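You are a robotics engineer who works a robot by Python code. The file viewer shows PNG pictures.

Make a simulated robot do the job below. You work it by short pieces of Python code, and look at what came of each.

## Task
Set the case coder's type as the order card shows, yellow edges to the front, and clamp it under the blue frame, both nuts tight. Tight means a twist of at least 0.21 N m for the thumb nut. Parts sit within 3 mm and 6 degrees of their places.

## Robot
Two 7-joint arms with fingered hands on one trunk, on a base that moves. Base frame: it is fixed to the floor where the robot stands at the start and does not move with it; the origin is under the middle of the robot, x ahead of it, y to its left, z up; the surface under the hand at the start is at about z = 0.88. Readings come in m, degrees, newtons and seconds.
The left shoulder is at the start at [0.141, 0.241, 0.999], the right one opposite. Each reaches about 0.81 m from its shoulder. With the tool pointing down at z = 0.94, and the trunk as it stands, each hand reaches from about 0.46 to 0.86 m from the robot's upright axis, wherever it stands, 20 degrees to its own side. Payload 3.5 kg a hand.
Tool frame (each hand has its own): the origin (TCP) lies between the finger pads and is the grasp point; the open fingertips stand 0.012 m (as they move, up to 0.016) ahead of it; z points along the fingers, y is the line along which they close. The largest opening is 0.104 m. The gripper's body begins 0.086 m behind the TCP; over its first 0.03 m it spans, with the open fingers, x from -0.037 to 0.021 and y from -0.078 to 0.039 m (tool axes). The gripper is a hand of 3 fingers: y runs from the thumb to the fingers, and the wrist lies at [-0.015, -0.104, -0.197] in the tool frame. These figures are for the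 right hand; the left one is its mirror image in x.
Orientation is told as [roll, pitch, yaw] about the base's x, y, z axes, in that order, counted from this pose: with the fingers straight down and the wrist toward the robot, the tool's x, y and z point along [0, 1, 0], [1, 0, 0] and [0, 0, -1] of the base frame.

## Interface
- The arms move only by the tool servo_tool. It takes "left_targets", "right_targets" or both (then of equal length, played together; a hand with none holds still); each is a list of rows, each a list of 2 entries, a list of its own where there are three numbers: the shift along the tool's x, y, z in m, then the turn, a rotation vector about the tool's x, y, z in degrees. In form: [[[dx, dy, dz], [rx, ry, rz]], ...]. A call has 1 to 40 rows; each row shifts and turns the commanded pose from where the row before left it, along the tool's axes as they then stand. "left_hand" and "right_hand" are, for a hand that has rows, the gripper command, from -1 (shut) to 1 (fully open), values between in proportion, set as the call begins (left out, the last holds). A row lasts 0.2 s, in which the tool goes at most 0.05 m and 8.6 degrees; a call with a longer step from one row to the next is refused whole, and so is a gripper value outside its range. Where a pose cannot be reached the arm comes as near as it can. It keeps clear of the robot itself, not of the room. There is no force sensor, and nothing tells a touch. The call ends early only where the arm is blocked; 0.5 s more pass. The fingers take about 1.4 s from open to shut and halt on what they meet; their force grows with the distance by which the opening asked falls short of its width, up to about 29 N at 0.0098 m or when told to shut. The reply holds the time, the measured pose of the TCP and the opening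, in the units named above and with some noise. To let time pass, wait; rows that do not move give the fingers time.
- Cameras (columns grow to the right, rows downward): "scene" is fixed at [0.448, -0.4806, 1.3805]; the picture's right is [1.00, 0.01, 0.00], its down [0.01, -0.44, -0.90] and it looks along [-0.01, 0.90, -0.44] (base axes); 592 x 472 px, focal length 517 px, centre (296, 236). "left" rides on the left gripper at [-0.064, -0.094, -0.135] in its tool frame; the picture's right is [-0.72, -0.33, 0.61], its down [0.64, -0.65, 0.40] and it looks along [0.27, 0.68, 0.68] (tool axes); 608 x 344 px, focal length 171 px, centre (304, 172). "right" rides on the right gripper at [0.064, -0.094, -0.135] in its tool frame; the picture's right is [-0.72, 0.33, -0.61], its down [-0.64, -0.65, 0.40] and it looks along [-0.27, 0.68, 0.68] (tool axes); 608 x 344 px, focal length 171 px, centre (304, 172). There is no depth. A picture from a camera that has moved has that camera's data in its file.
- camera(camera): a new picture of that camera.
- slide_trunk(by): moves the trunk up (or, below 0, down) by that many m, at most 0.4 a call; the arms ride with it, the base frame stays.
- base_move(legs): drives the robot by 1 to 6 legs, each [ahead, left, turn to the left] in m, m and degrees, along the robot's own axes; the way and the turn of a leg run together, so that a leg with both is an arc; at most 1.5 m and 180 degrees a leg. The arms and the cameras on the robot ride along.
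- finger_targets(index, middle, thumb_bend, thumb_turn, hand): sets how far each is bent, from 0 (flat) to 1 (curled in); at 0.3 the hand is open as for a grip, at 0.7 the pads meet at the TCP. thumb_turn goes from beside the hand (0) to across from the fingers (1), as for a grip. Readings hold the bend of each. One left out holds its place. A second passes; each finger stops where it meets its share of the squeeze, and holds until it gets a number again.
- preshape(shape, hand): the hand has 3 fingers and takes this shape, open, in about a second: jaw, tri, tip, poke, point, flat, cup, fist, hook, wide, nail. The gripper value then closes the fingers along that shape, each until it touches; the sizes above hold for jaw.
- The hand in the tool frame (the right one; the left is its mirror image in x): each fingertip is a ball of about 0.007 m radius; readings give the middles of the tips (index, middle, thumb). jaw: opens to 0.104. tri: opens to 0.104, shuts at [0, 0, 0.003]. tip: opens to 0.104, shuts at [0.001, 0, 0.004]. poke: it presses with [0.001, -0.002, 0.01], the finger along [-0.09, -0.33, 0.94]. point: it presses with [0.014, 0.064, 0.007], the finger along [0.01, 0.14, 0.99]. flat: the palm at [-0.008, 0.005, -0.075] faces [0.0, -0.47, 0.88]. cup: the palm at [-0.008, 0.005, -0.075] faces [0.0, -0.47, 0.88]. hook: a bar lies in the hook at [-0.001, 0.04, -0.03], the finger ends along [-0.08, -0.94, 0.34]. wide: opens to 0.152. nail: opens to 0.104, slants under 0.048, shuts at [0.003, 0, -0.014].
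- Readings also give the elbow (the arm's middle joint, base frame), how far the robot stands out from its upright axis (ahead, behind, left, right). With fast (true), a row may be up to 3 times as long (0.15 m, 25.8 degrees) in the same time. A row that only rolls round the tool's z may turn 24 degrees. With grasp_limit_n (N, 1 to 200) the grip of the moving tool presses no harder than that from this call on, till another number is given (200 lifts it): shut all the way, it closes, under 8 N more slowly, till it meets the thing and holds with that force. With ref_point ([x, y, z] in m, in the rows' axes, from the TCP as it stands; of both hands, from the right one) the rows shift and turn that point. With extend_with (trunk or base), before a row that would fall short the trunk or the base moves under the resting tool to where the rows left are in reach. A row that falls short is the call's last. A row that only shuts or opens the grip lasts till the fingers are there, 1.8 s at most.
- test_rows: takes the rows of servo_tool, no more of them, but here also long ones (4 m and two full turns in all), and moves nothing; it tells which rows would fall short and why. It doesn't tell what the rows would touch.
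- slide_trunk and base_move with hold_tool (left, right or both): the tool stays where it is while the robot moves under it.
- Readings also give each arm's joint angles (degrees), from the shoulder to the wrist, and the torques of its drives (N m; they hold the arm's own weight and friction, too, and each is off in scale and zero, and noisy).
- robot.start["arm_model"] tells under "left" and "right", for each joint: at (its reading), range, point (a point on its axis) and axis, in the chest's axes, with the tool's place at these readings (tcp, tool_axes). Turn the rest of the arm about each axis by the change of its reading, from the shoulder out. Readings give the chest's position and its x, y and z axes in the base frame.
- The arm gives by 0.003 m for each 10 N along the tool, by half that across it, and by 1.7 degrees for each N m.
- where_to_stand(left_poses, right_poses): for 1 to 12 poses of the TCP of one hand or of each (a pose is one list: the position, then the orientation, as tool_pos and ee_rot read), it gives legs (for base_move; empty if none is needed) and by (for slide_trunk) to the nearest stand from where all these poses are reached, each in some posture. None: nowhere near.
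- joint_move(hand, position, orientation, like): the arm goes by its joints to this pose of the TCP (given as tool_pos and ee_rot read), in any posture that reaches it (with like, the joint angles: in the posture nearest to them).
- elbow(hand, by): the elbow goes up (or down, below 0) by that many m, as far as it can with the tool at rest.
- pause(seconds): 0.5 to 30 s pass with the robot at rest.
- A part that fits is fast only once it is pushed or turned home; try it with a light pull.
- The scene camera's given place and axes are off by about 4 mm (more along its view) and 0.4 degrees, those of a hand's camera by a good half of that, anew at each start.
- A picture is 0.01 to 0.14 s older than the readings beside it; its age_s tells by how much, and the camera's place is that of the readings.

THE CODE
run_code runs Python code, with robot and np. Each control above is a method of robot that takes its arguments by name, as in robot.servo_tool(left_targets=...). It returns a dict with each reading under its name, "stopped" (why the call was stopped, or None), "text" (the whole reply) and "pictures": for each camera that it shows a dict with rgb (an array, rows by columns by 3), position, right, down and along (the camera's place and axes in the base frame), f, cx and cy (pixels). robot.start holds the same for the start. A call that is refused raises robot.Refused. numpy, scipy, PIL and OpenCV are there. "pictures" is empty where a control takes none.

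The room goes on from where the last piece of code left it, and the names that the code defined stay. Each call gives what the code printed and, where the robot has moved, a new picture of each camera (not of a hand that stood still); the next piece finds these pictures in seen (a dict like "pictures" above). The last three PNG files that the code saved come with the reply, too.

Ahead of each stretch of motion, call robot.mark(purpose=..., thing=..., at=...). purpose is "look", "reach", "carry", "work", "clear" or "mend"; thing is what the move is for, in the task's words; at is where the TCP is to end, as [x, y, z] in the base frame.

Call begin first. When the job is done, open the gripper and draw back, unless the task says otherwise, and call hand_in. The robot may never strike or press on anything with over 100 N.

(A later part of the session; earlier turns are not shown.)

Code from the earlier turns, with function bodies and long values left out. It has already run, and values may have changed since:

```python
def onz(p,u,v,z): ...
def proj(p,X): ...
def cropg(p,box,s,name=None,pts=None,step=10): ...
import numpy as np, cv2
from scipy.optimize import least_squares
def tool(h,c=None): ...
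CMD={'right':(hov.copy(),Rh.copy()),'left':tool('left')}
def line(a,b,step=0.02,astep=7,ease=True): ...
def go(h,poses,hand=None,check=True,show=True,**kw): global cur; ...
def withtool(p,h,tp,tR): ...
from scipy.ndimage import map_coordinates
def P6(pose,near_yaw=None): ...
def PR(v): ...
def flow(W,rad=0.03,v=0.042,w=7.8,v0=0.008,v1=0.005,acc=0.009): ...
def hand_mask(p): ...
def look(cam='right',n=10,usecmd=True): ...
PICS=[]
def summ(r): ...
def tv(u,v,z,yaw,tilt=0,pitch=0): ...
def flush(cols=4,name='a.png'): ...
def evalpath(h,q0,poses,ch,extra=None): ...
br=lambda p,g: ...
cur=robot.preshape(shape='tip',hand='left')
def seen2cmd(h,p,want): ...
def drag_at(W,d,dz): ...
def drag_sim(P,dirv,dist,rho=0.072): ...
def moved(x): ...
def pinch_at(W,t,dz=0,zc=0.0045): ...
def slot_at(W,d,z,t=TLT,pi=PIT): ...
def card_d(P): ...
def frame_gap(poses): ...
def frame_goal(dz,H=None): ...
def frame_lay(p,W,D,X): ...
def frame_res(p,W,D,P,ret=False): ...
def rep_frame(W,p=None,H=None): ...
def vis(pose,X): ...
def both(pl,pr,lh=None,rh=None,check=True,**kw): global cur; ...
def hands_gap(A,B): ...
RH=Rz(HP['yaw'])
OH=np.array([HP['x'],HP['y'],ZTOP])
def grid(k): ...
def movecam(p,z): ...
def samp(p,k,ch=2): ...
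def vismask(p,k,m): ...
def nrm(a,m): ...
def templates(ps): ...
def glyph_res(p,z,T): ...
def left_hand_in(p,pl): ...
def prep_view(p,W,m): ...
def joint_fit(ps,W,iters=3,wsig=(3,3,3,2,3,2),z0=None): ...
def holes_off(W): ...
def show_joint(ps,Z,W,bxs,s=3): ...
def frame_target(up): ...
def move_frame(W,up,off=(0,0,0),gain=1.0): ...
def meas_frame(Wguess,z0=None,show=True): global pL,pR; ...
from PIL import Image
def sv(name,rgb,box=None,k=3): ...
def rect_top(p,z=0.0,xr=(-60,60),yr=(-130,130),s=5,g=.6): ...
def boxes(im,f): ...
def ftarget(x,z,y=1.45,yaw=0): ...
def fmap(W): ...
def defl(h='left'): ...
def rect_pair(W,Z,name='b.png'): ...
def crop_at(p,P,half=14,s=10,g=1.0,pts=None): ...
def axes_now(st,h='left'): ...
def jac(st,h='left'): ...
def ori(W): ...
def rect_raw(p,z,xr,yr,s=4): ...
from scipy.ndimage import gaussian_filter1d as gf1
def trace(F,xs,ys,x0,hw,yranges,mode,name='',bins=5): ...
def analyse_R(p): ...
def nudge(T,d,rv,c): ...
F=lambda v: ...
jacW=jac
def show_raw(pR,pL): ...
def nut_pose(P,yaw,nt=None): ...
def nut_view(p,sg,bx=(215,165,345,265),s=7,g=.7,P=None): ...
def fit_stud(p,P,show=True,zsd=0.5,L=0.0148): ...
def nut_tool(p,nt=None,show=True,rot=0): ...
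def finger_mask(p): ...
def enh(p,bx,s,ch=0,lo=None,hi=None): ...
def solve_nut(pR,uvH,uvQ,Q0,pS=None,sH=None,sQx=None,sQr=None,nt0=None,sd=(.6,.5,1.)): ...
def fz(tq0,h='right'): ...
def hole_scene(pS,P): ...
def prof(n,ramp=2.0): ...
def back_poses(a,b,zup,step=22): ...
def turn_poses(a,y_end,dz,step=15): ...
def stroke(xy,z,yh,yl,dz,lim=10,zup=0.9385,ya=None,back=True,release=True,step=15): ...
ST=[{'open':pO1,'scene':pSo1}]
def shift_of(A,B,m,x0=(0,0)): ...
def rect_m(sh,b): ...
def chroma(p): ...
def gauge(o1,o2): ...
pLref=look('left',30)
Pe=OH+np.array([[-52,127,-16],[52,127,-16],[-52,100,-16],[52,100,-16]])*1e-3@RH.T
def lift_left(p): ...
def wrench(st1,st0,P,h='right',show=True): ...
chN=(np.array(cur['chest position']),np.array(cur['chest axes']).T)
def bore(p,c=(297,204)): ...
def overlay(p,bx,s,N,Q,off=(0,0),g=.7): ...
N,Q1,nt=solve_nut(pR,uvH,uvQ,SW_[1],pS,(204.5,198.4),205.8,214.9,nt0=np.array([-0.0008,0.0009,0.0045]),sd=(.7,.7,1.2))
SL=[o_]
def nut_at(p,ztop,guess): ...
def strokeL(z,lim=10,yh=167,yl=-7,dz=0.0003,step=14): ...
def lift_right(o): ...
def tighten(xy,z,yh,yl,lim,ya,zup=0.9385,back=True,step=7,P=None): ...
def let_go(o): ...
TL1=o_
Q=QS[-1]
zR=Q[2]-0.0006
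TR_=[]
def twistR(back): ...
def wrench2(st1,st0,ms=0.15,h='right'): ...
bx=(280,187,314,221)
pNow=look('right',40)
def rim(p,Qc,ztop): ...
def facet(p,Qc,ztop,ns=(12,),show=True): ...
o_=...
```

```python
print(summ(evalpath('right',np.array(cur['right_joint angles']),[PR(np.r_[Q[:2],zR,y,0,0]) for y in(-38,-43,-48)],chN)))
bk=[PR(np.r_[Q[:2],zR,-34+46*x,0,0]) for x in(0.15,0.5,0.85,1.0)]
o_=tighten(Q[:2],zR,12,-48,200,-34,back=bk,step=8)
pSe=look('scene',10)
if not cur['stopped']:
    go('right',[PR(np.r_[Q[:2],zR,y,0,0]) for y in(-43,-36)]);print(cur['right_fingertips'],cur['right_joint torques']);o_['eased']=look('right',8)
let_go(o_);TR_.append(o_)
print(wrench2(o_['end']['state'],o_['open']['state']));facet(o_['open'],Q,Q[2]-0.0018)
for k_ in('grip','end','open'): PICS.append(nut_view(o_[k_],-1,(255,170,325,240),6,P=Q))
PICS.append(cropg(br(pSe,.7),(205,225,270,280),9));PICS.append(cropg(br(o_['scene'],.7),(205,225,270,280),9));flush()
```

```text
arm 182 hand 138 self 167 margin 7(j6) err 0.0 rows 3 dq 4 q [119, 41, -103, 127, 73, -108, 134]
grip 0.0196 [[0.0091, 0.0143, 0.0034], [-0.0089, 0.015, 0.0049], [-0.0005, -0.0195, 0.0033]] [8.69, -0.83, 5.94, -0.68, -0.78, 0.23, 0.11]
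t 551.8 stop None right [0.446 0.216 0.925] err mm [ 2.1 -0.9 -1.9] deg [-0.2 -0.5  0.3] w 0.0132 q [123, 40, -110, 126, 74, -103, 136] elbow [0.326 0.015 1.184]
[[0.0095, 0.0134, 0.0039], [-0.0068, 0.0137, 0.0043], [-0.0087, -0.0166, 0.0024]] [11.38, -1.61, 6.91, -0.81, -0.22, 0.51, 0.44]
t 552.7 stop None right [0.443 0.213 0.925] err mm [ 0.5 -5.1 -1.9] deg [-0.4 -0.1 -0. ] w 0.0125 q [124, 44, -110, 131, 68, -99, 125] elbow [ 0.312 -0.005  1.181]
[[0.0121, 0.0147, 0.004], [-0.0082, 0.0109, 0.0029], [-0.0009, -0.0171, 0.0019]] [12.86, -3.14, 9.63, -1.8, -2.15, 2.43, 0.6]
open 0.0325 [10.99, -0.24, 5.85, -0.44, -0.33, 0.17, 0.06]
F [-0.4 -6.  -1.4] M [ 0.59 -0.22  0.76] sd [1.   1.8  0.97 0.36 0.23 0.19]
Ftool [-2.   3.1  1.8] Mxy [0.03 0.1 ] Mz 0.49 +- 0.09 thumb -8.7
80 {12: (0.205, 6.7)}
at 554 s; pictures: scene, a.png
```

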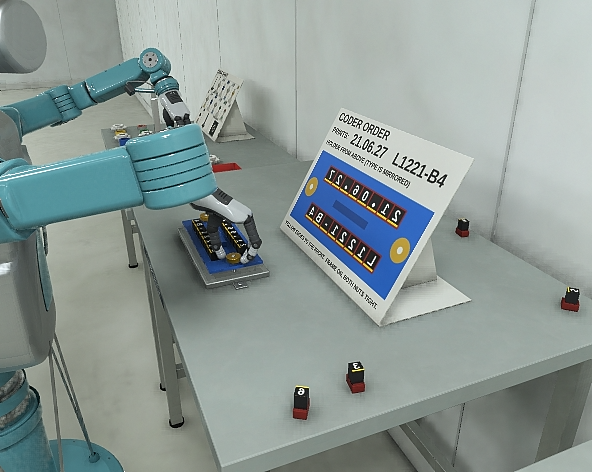

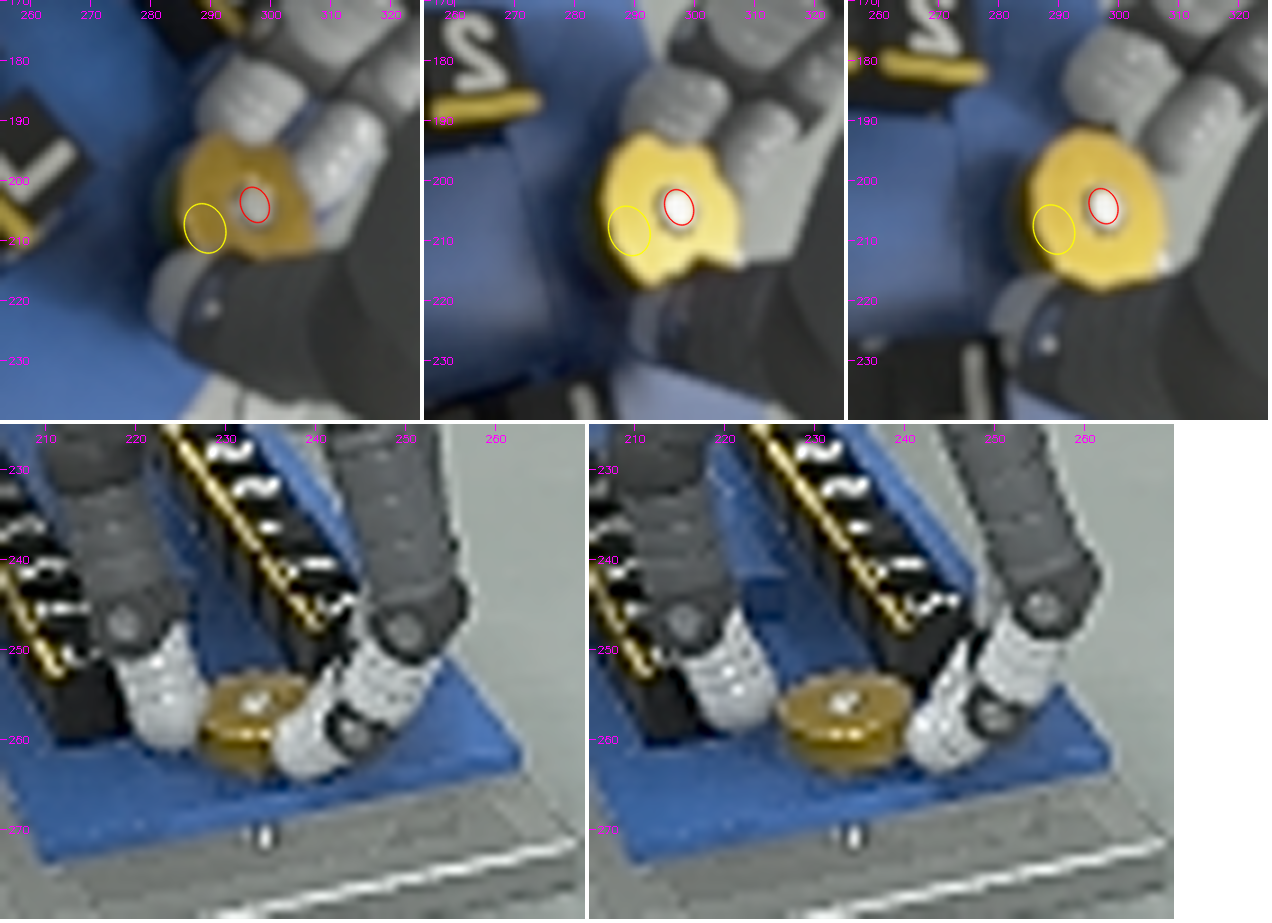

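```python
print('eased',wrench2(o_['eased']['state'],o_['open']['state']))
def facet_left(p,Qc,ztop):
    # centre from the stud's bright tip, rim only on the free side
    c=Qc.copy();c[2]=ztop;u,v=proj(p,Qc);x0,y0=int(u)-6,int(v)-6;b=p['rgb'][y0:y0+13,x0:x0+13,2].astype(float);w=np.clip(b-(b.max()+np.median(b))/2,0,None);yy,xx=np.mgrid[y0:y0+13,x0:x0+13]+.5
    c=np.array(onz(p,((w*xx).sum()/w.sum(),(w*yy).sum()/w.sum()),Qc[2]) if onz.__code__.co_argcount==3 else onz(p,(w*xx).sum()/w.sum(),(w*yy).sum()/w.sum(),Qc[2]));c=np.r_[c[:2],ztop]
    xs=np.arange(-18,18,.1)*1e-3;G=c+np.stack([np.repeat(xs[None],len(xs),0),np.repeat(-xs[:,None],len(xs),1),np.zeros((len(xs),)*2)],-1);uv=(proj(p,G)-.5).astype(np.float32)
    im=cv2.remap(p['rgb'],uv[...,0],uv[...,1],cv2.INTER_CUBIC);return im
for p_,ph in((TR_[1]['open'],18.5),(o_['grip'],18.5),(o_['end'],6.7),(o_['eased'],6.7),(o_['open'],6.7)):
    im=facet_left(p_,Q,Q[2]-0.0018).copy()
    for k_ in range(12):
        a=np.radians(ph+30*k_);cv2.line(im,(int(180+145*np.cos(a)),int(180-145*np.sin(a))),(int(180+170*np.cos(a)),int(180-170*np.sin(a))),(255,0,0),1,cv2.LINE_AA)
    PICS.append(im)
flush()
```

```text
eased Ftool [-13.3   0.2   1.7] Mxy [0.01 0.03] Mz 0.10 +- 0.09 thumb -0.9
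at 554 s; pictures: a.png
```

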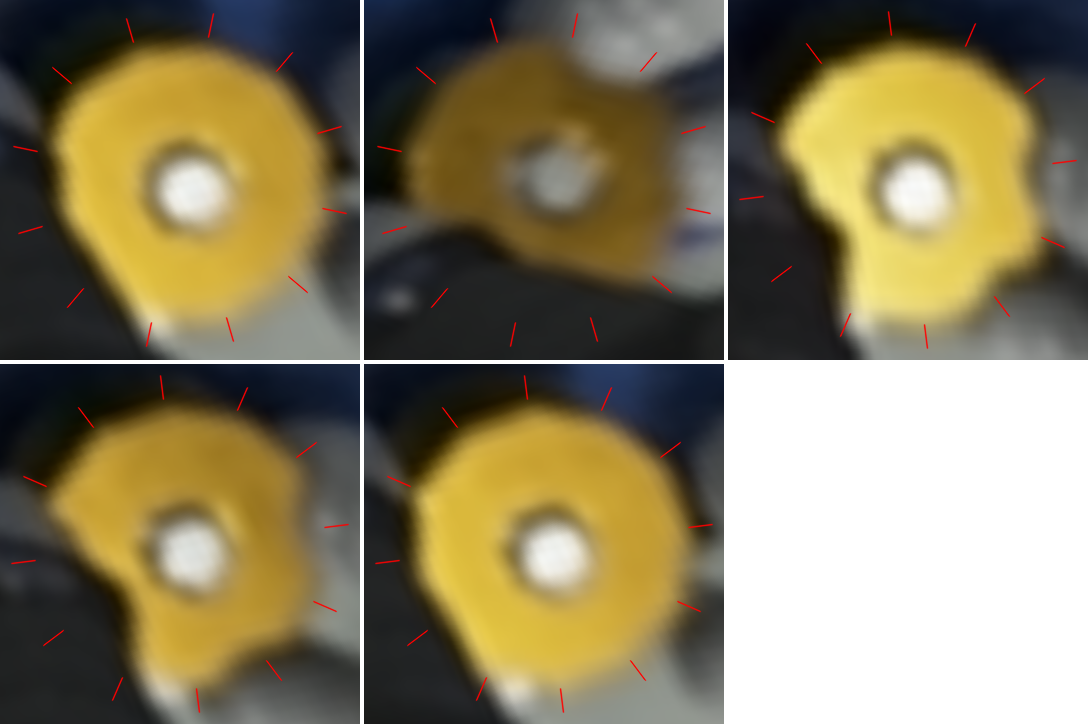

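```python
a_=P6(CMD['right'],-36);qR=np.array(cur['right_joint angles']);chN=(np.array(cur['chest position']),np.array(cur['chest axes']).T)
Cn=OH+np.array([[a*55,b*128,-10] for a in(-1,1) for b in(-1,1)])*1e-3@RH.T;hm=hand_mask(pNow)
for c_ in[(0.47,0.12,1.05,20),(0.50,0.12,1.05,10),(0.48,0.10,1.06,30),(0.50,0.14,1.06,25),(0.46,0.14,1.06,10),(0.50,0.10,1.04,45)]:
    e_=tv(*c_);ps=flow([a_,a_+[0,0,0.05,0,0,0],e_],rad=0.022,v=0.035,v0=0.005);r=evalpath('right',qR,ps,chN);T_=PR(e_);uv=proj(withtool(pNow,'right',*T_),Cn)
    print(c_,summ(r),uv.round(0).tolist())
```

```text
(0.47, 0.12, 1.05, 20) arm 176 hand 141 self 164 margin 12(j4) err 0.0 rows 12 dq 12 q [136, 76, -99, 118, 91, -74, 29] [[155.0, 217.0], [32.0, 35.0], [235.0, 179.0], [148.0, 49.0]]
(0.5, 0.12, 1.05, 10) arm 188 hand 142 self 165 margin 13(j4) err 0.0 rows 10 dq 13 q [135, 71, -100, 114, 85, -76, 40] [[116.0, 258.0], [-136.0, 38.0], [210.0, 192.0], [65.0, 42.0]]
(0.48, 0.1, 1.06, 30) arm 174 hand 142 self 164 margin 12(j4) err 0.0 rows 13 dq 13 q [136, 77, -98, 110, 99, -74, 11] [[147.0, 192.0], [87.0, 31.0], [231.0, 172.0], [178.0, 53.0]]
(0.5, 0.14, 1.06, 25) arm 191 hand 142 self 165 margin 13(j4) err 0.0 rows 12 dq 12 q [134, 70, -98, 110, 94, -72, 23] [[134.0, 240.0], [39.0, 51.0], [227.0, 198.0], [154.0, 65.0]]
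(0.46, 0.14, 1.06, 10) arm 190 hand 142 self 164 margin 12(j4) err 0.0 rows 10 dq 12 q [138, 73, -98, 123, 86, -80, 47] [[171.0, 240.0], [-15.0, 65.0], [237.0, 188.0], [118.0, 60.0]]
(0.5, 0.1, 1.04, 45) arm 172 hand 141 self 165 margin 13(j4) err 0.0 rows 15 dq 13 q [131, 74, -99, 101, 109, -70, -12] [[149.0, 166.0], [151.0, 29.0], [239.0, 168.0], [221.0, 58.0]]
at 554 s; pictures: none, as the robot has not moved
```

```python
e_=tv(0.48,0.11,1.06,28);a1=a_+[0,0,0.028,0,0,0]
robot.mark(purpose='clear',thing='thumb nut',at=F(e_[:3]))
go('right',line(CMD['right'],PR(a1),step=0.014),show=False)
ps=flow([a1,a1+[0,0,0.022,0,0,0],e_],rad=0.018,v=0.035,v0=0.008);print(summ(evalpath('right',np.array(cur['right_joint angles']),ps,chN)))
go('right',ps,hand=1)
pR=look('right',24);pS=look('scene',16);pL=look('left',20)
im,f_=rect_top(pR,0.6,(-62,62),(-135,135));Image.fromarray(boxes(im,f_)).save('b.png')
PICS.append(cropg(br(pS,.8),(170,195,280,295),6));PICS.append(cropg(pS,(275,100,480,330),3,step=40));flush()
PICS.append(cropg(br(pL,.7),(285,25,365,130),6));PICS.append(cropg(br(pR,.7),(50,20,260,220),4,step=20));flush(name='c.png')
```

```text
arm 178 hand 156 self 163 margin 13(j4) err 0.0 rows 12 dq 12 q [137, 76, -99, 112, 97, -73, 15]
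t 558.0 stop None right [0.482 0.11  1.06 ] err mm [1.5 1.  0.3] deg [-0.  -0.2  0.2] w 0.0983 q [134, 76, -97, 111, 97, -73, 15] elbow [ 0.187 -0.108  1.16 ]
at 558 s; pictures: scene, right, b.png, a.png, c.png
```

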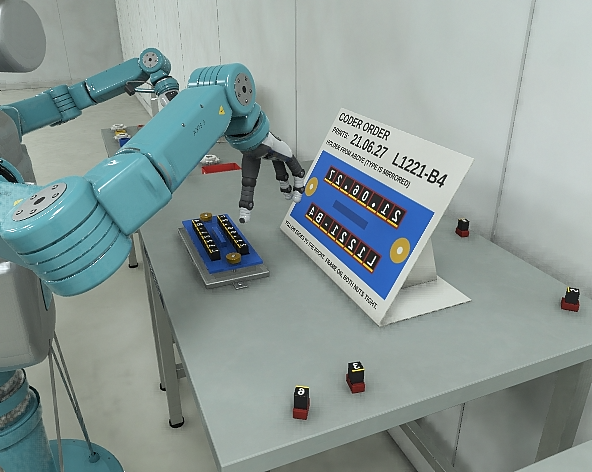

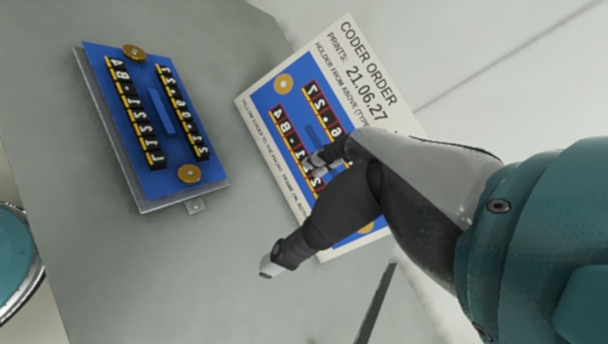

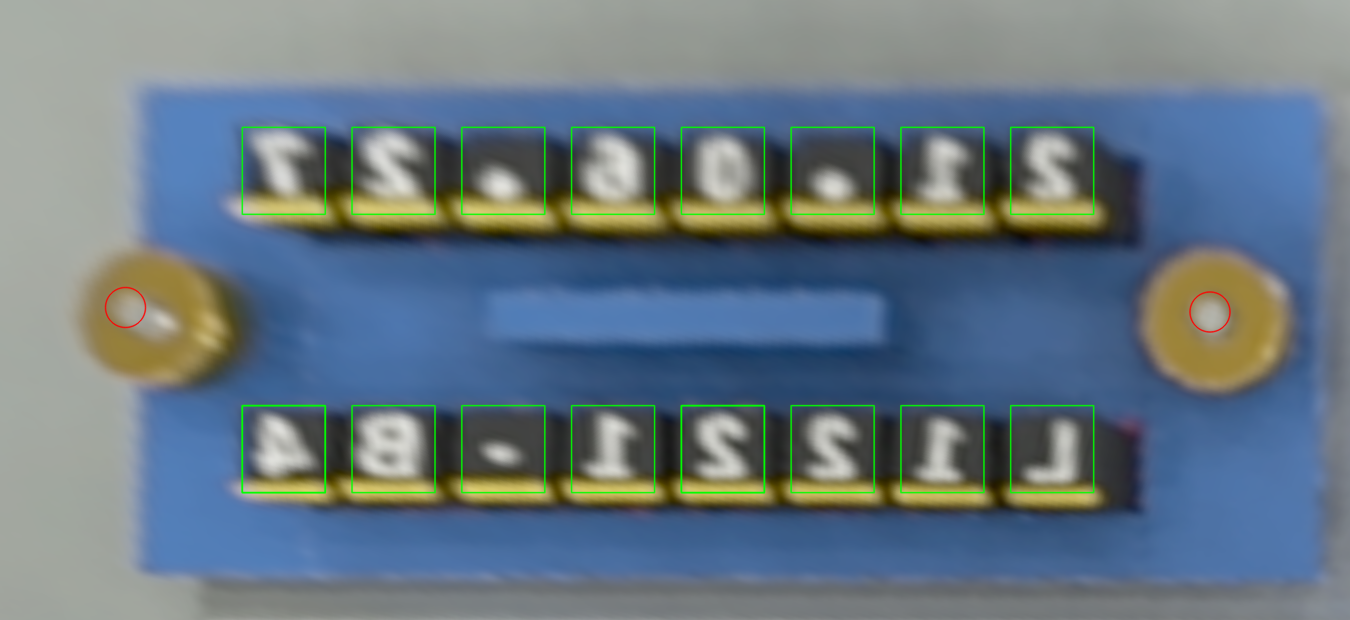

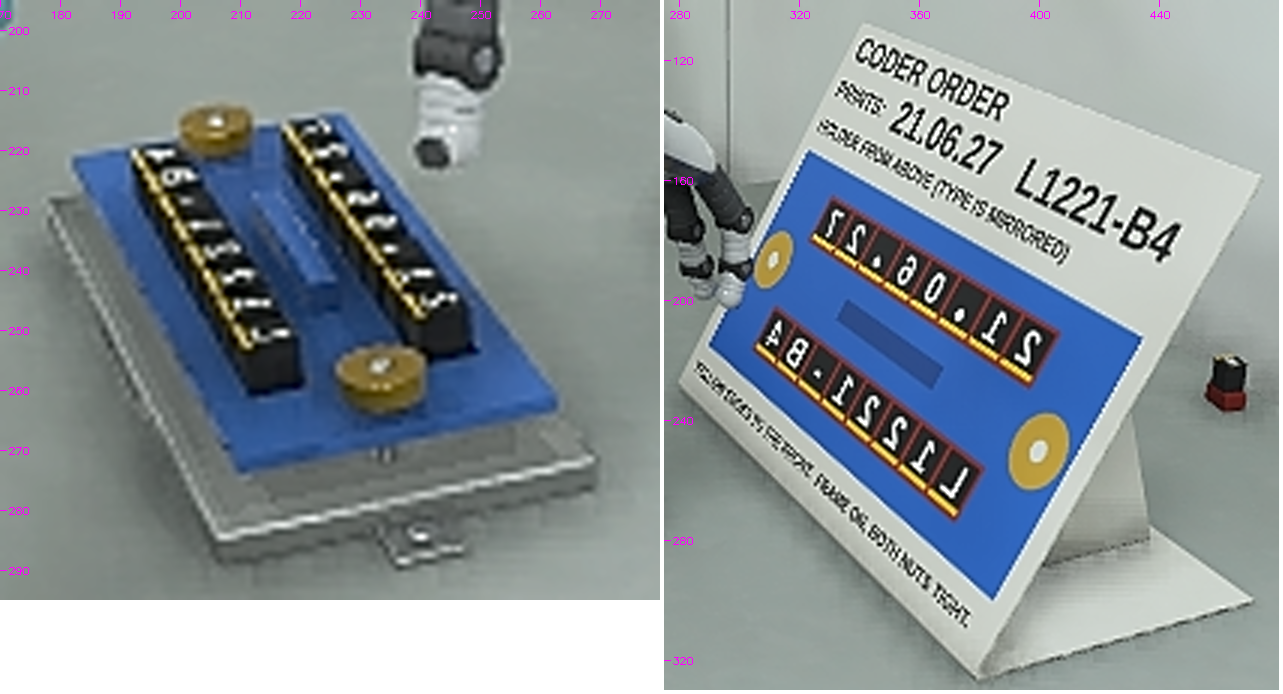

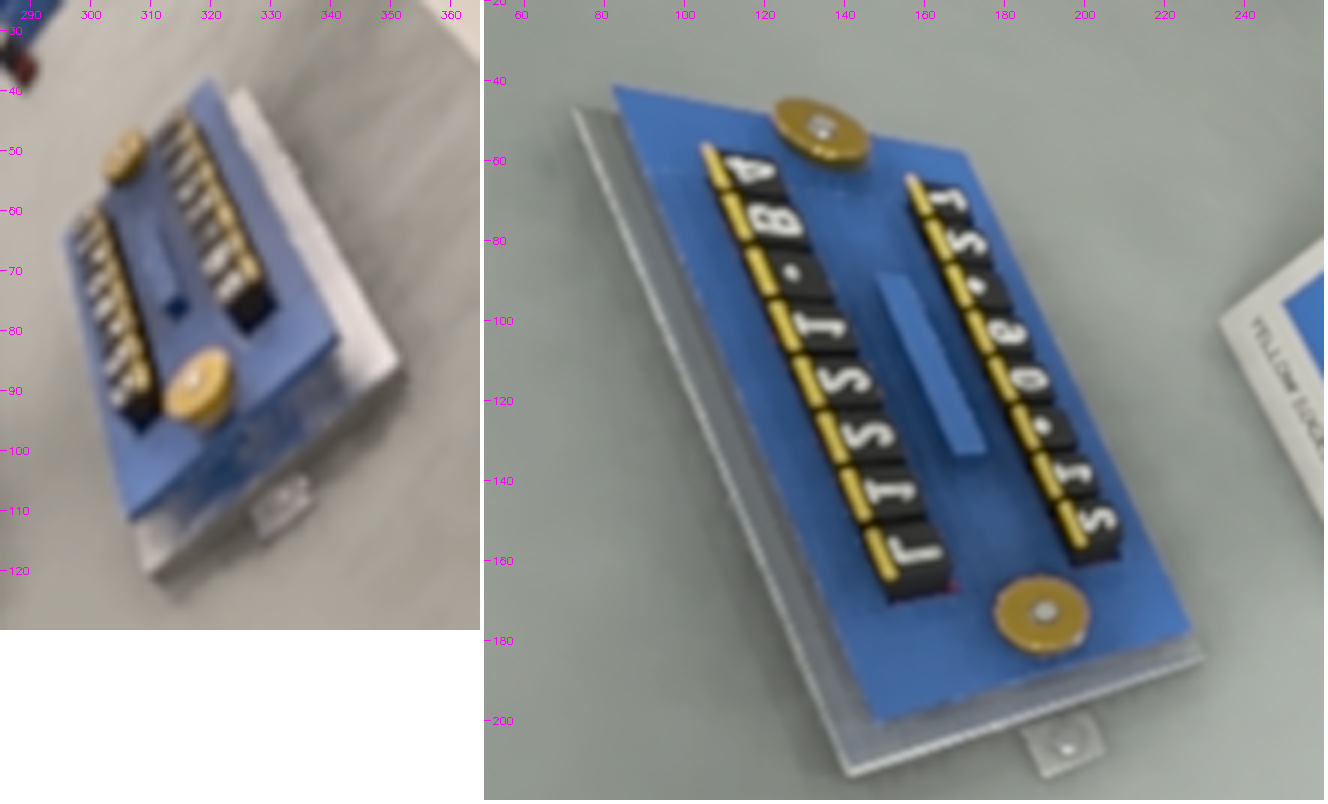

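```python
A,B=TL1['left'],pL;n_=shift_of(chroma(A),chroma(B),rect_m((344,608),(312,80,323,96)));d_=proj(A,Q1-[0,0,.001])-proj(A,Q1);print('left nut since tightening, down %.2f mm'%(n_@d_/(d_@d_)))
lift_right({'scene':pS});lift_left(pL)
print(cur['left_width'],cur['right_width'],cur['stopped'])
```

```text
left nut since tightening, down 0.10 mm
right end up -0.34 mm
left end px [0.81 2.69] card [-0.05 -0.01] -> up -6.72 mm
0.0919 0.0983 None
at 558 s; pictures: none, as the robot has not moved
```

```python
for b_ in((302,100,316,115),(332,72,346,92)):
    s=shift_of(chroma(pLref),chroma(pL),rect_m((344,608),b_));d_=proj(pLref,Pe.mean(0)+[0,0,.001])-proj(pLref,Pe.mean(0));print(s.round(2),'up %.2f mm'%(s@d_/(d_@d_)))
PICS.append(cropg(br(pLref,.7),(290,55,360,125),8));PICS.append(cropg(br(pL,.7),(290,55,360,125),8));flush()
```

```text
[-0.17 -0.07] up 0.43 mm
[-0.73  0.6 ] up 0.17 mm
at 558 s; pictures: a.png
```

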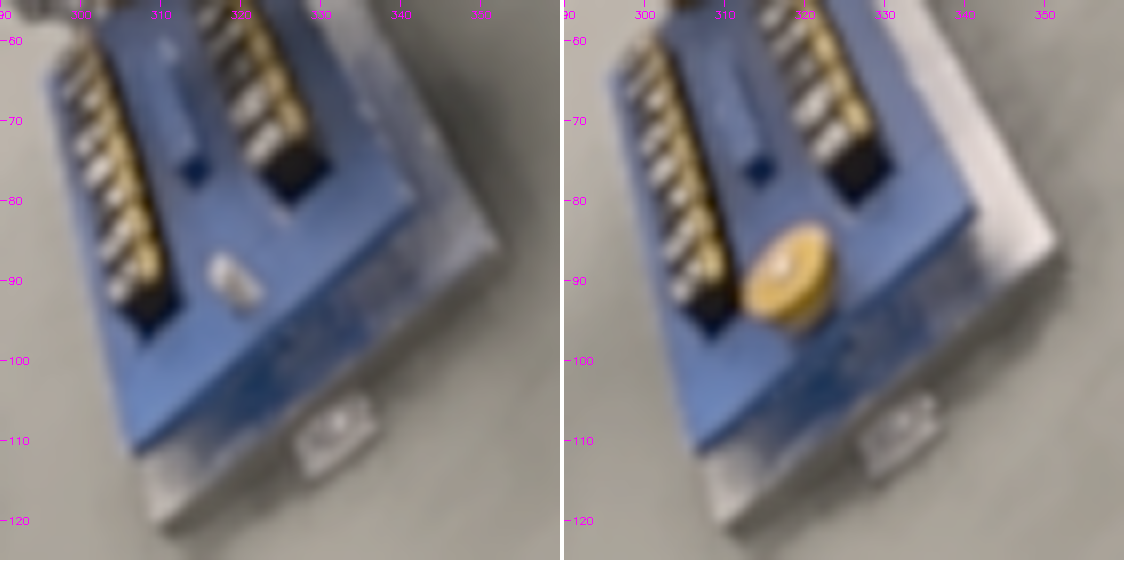

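Request:
hand_in()

```text
Handed in.
```

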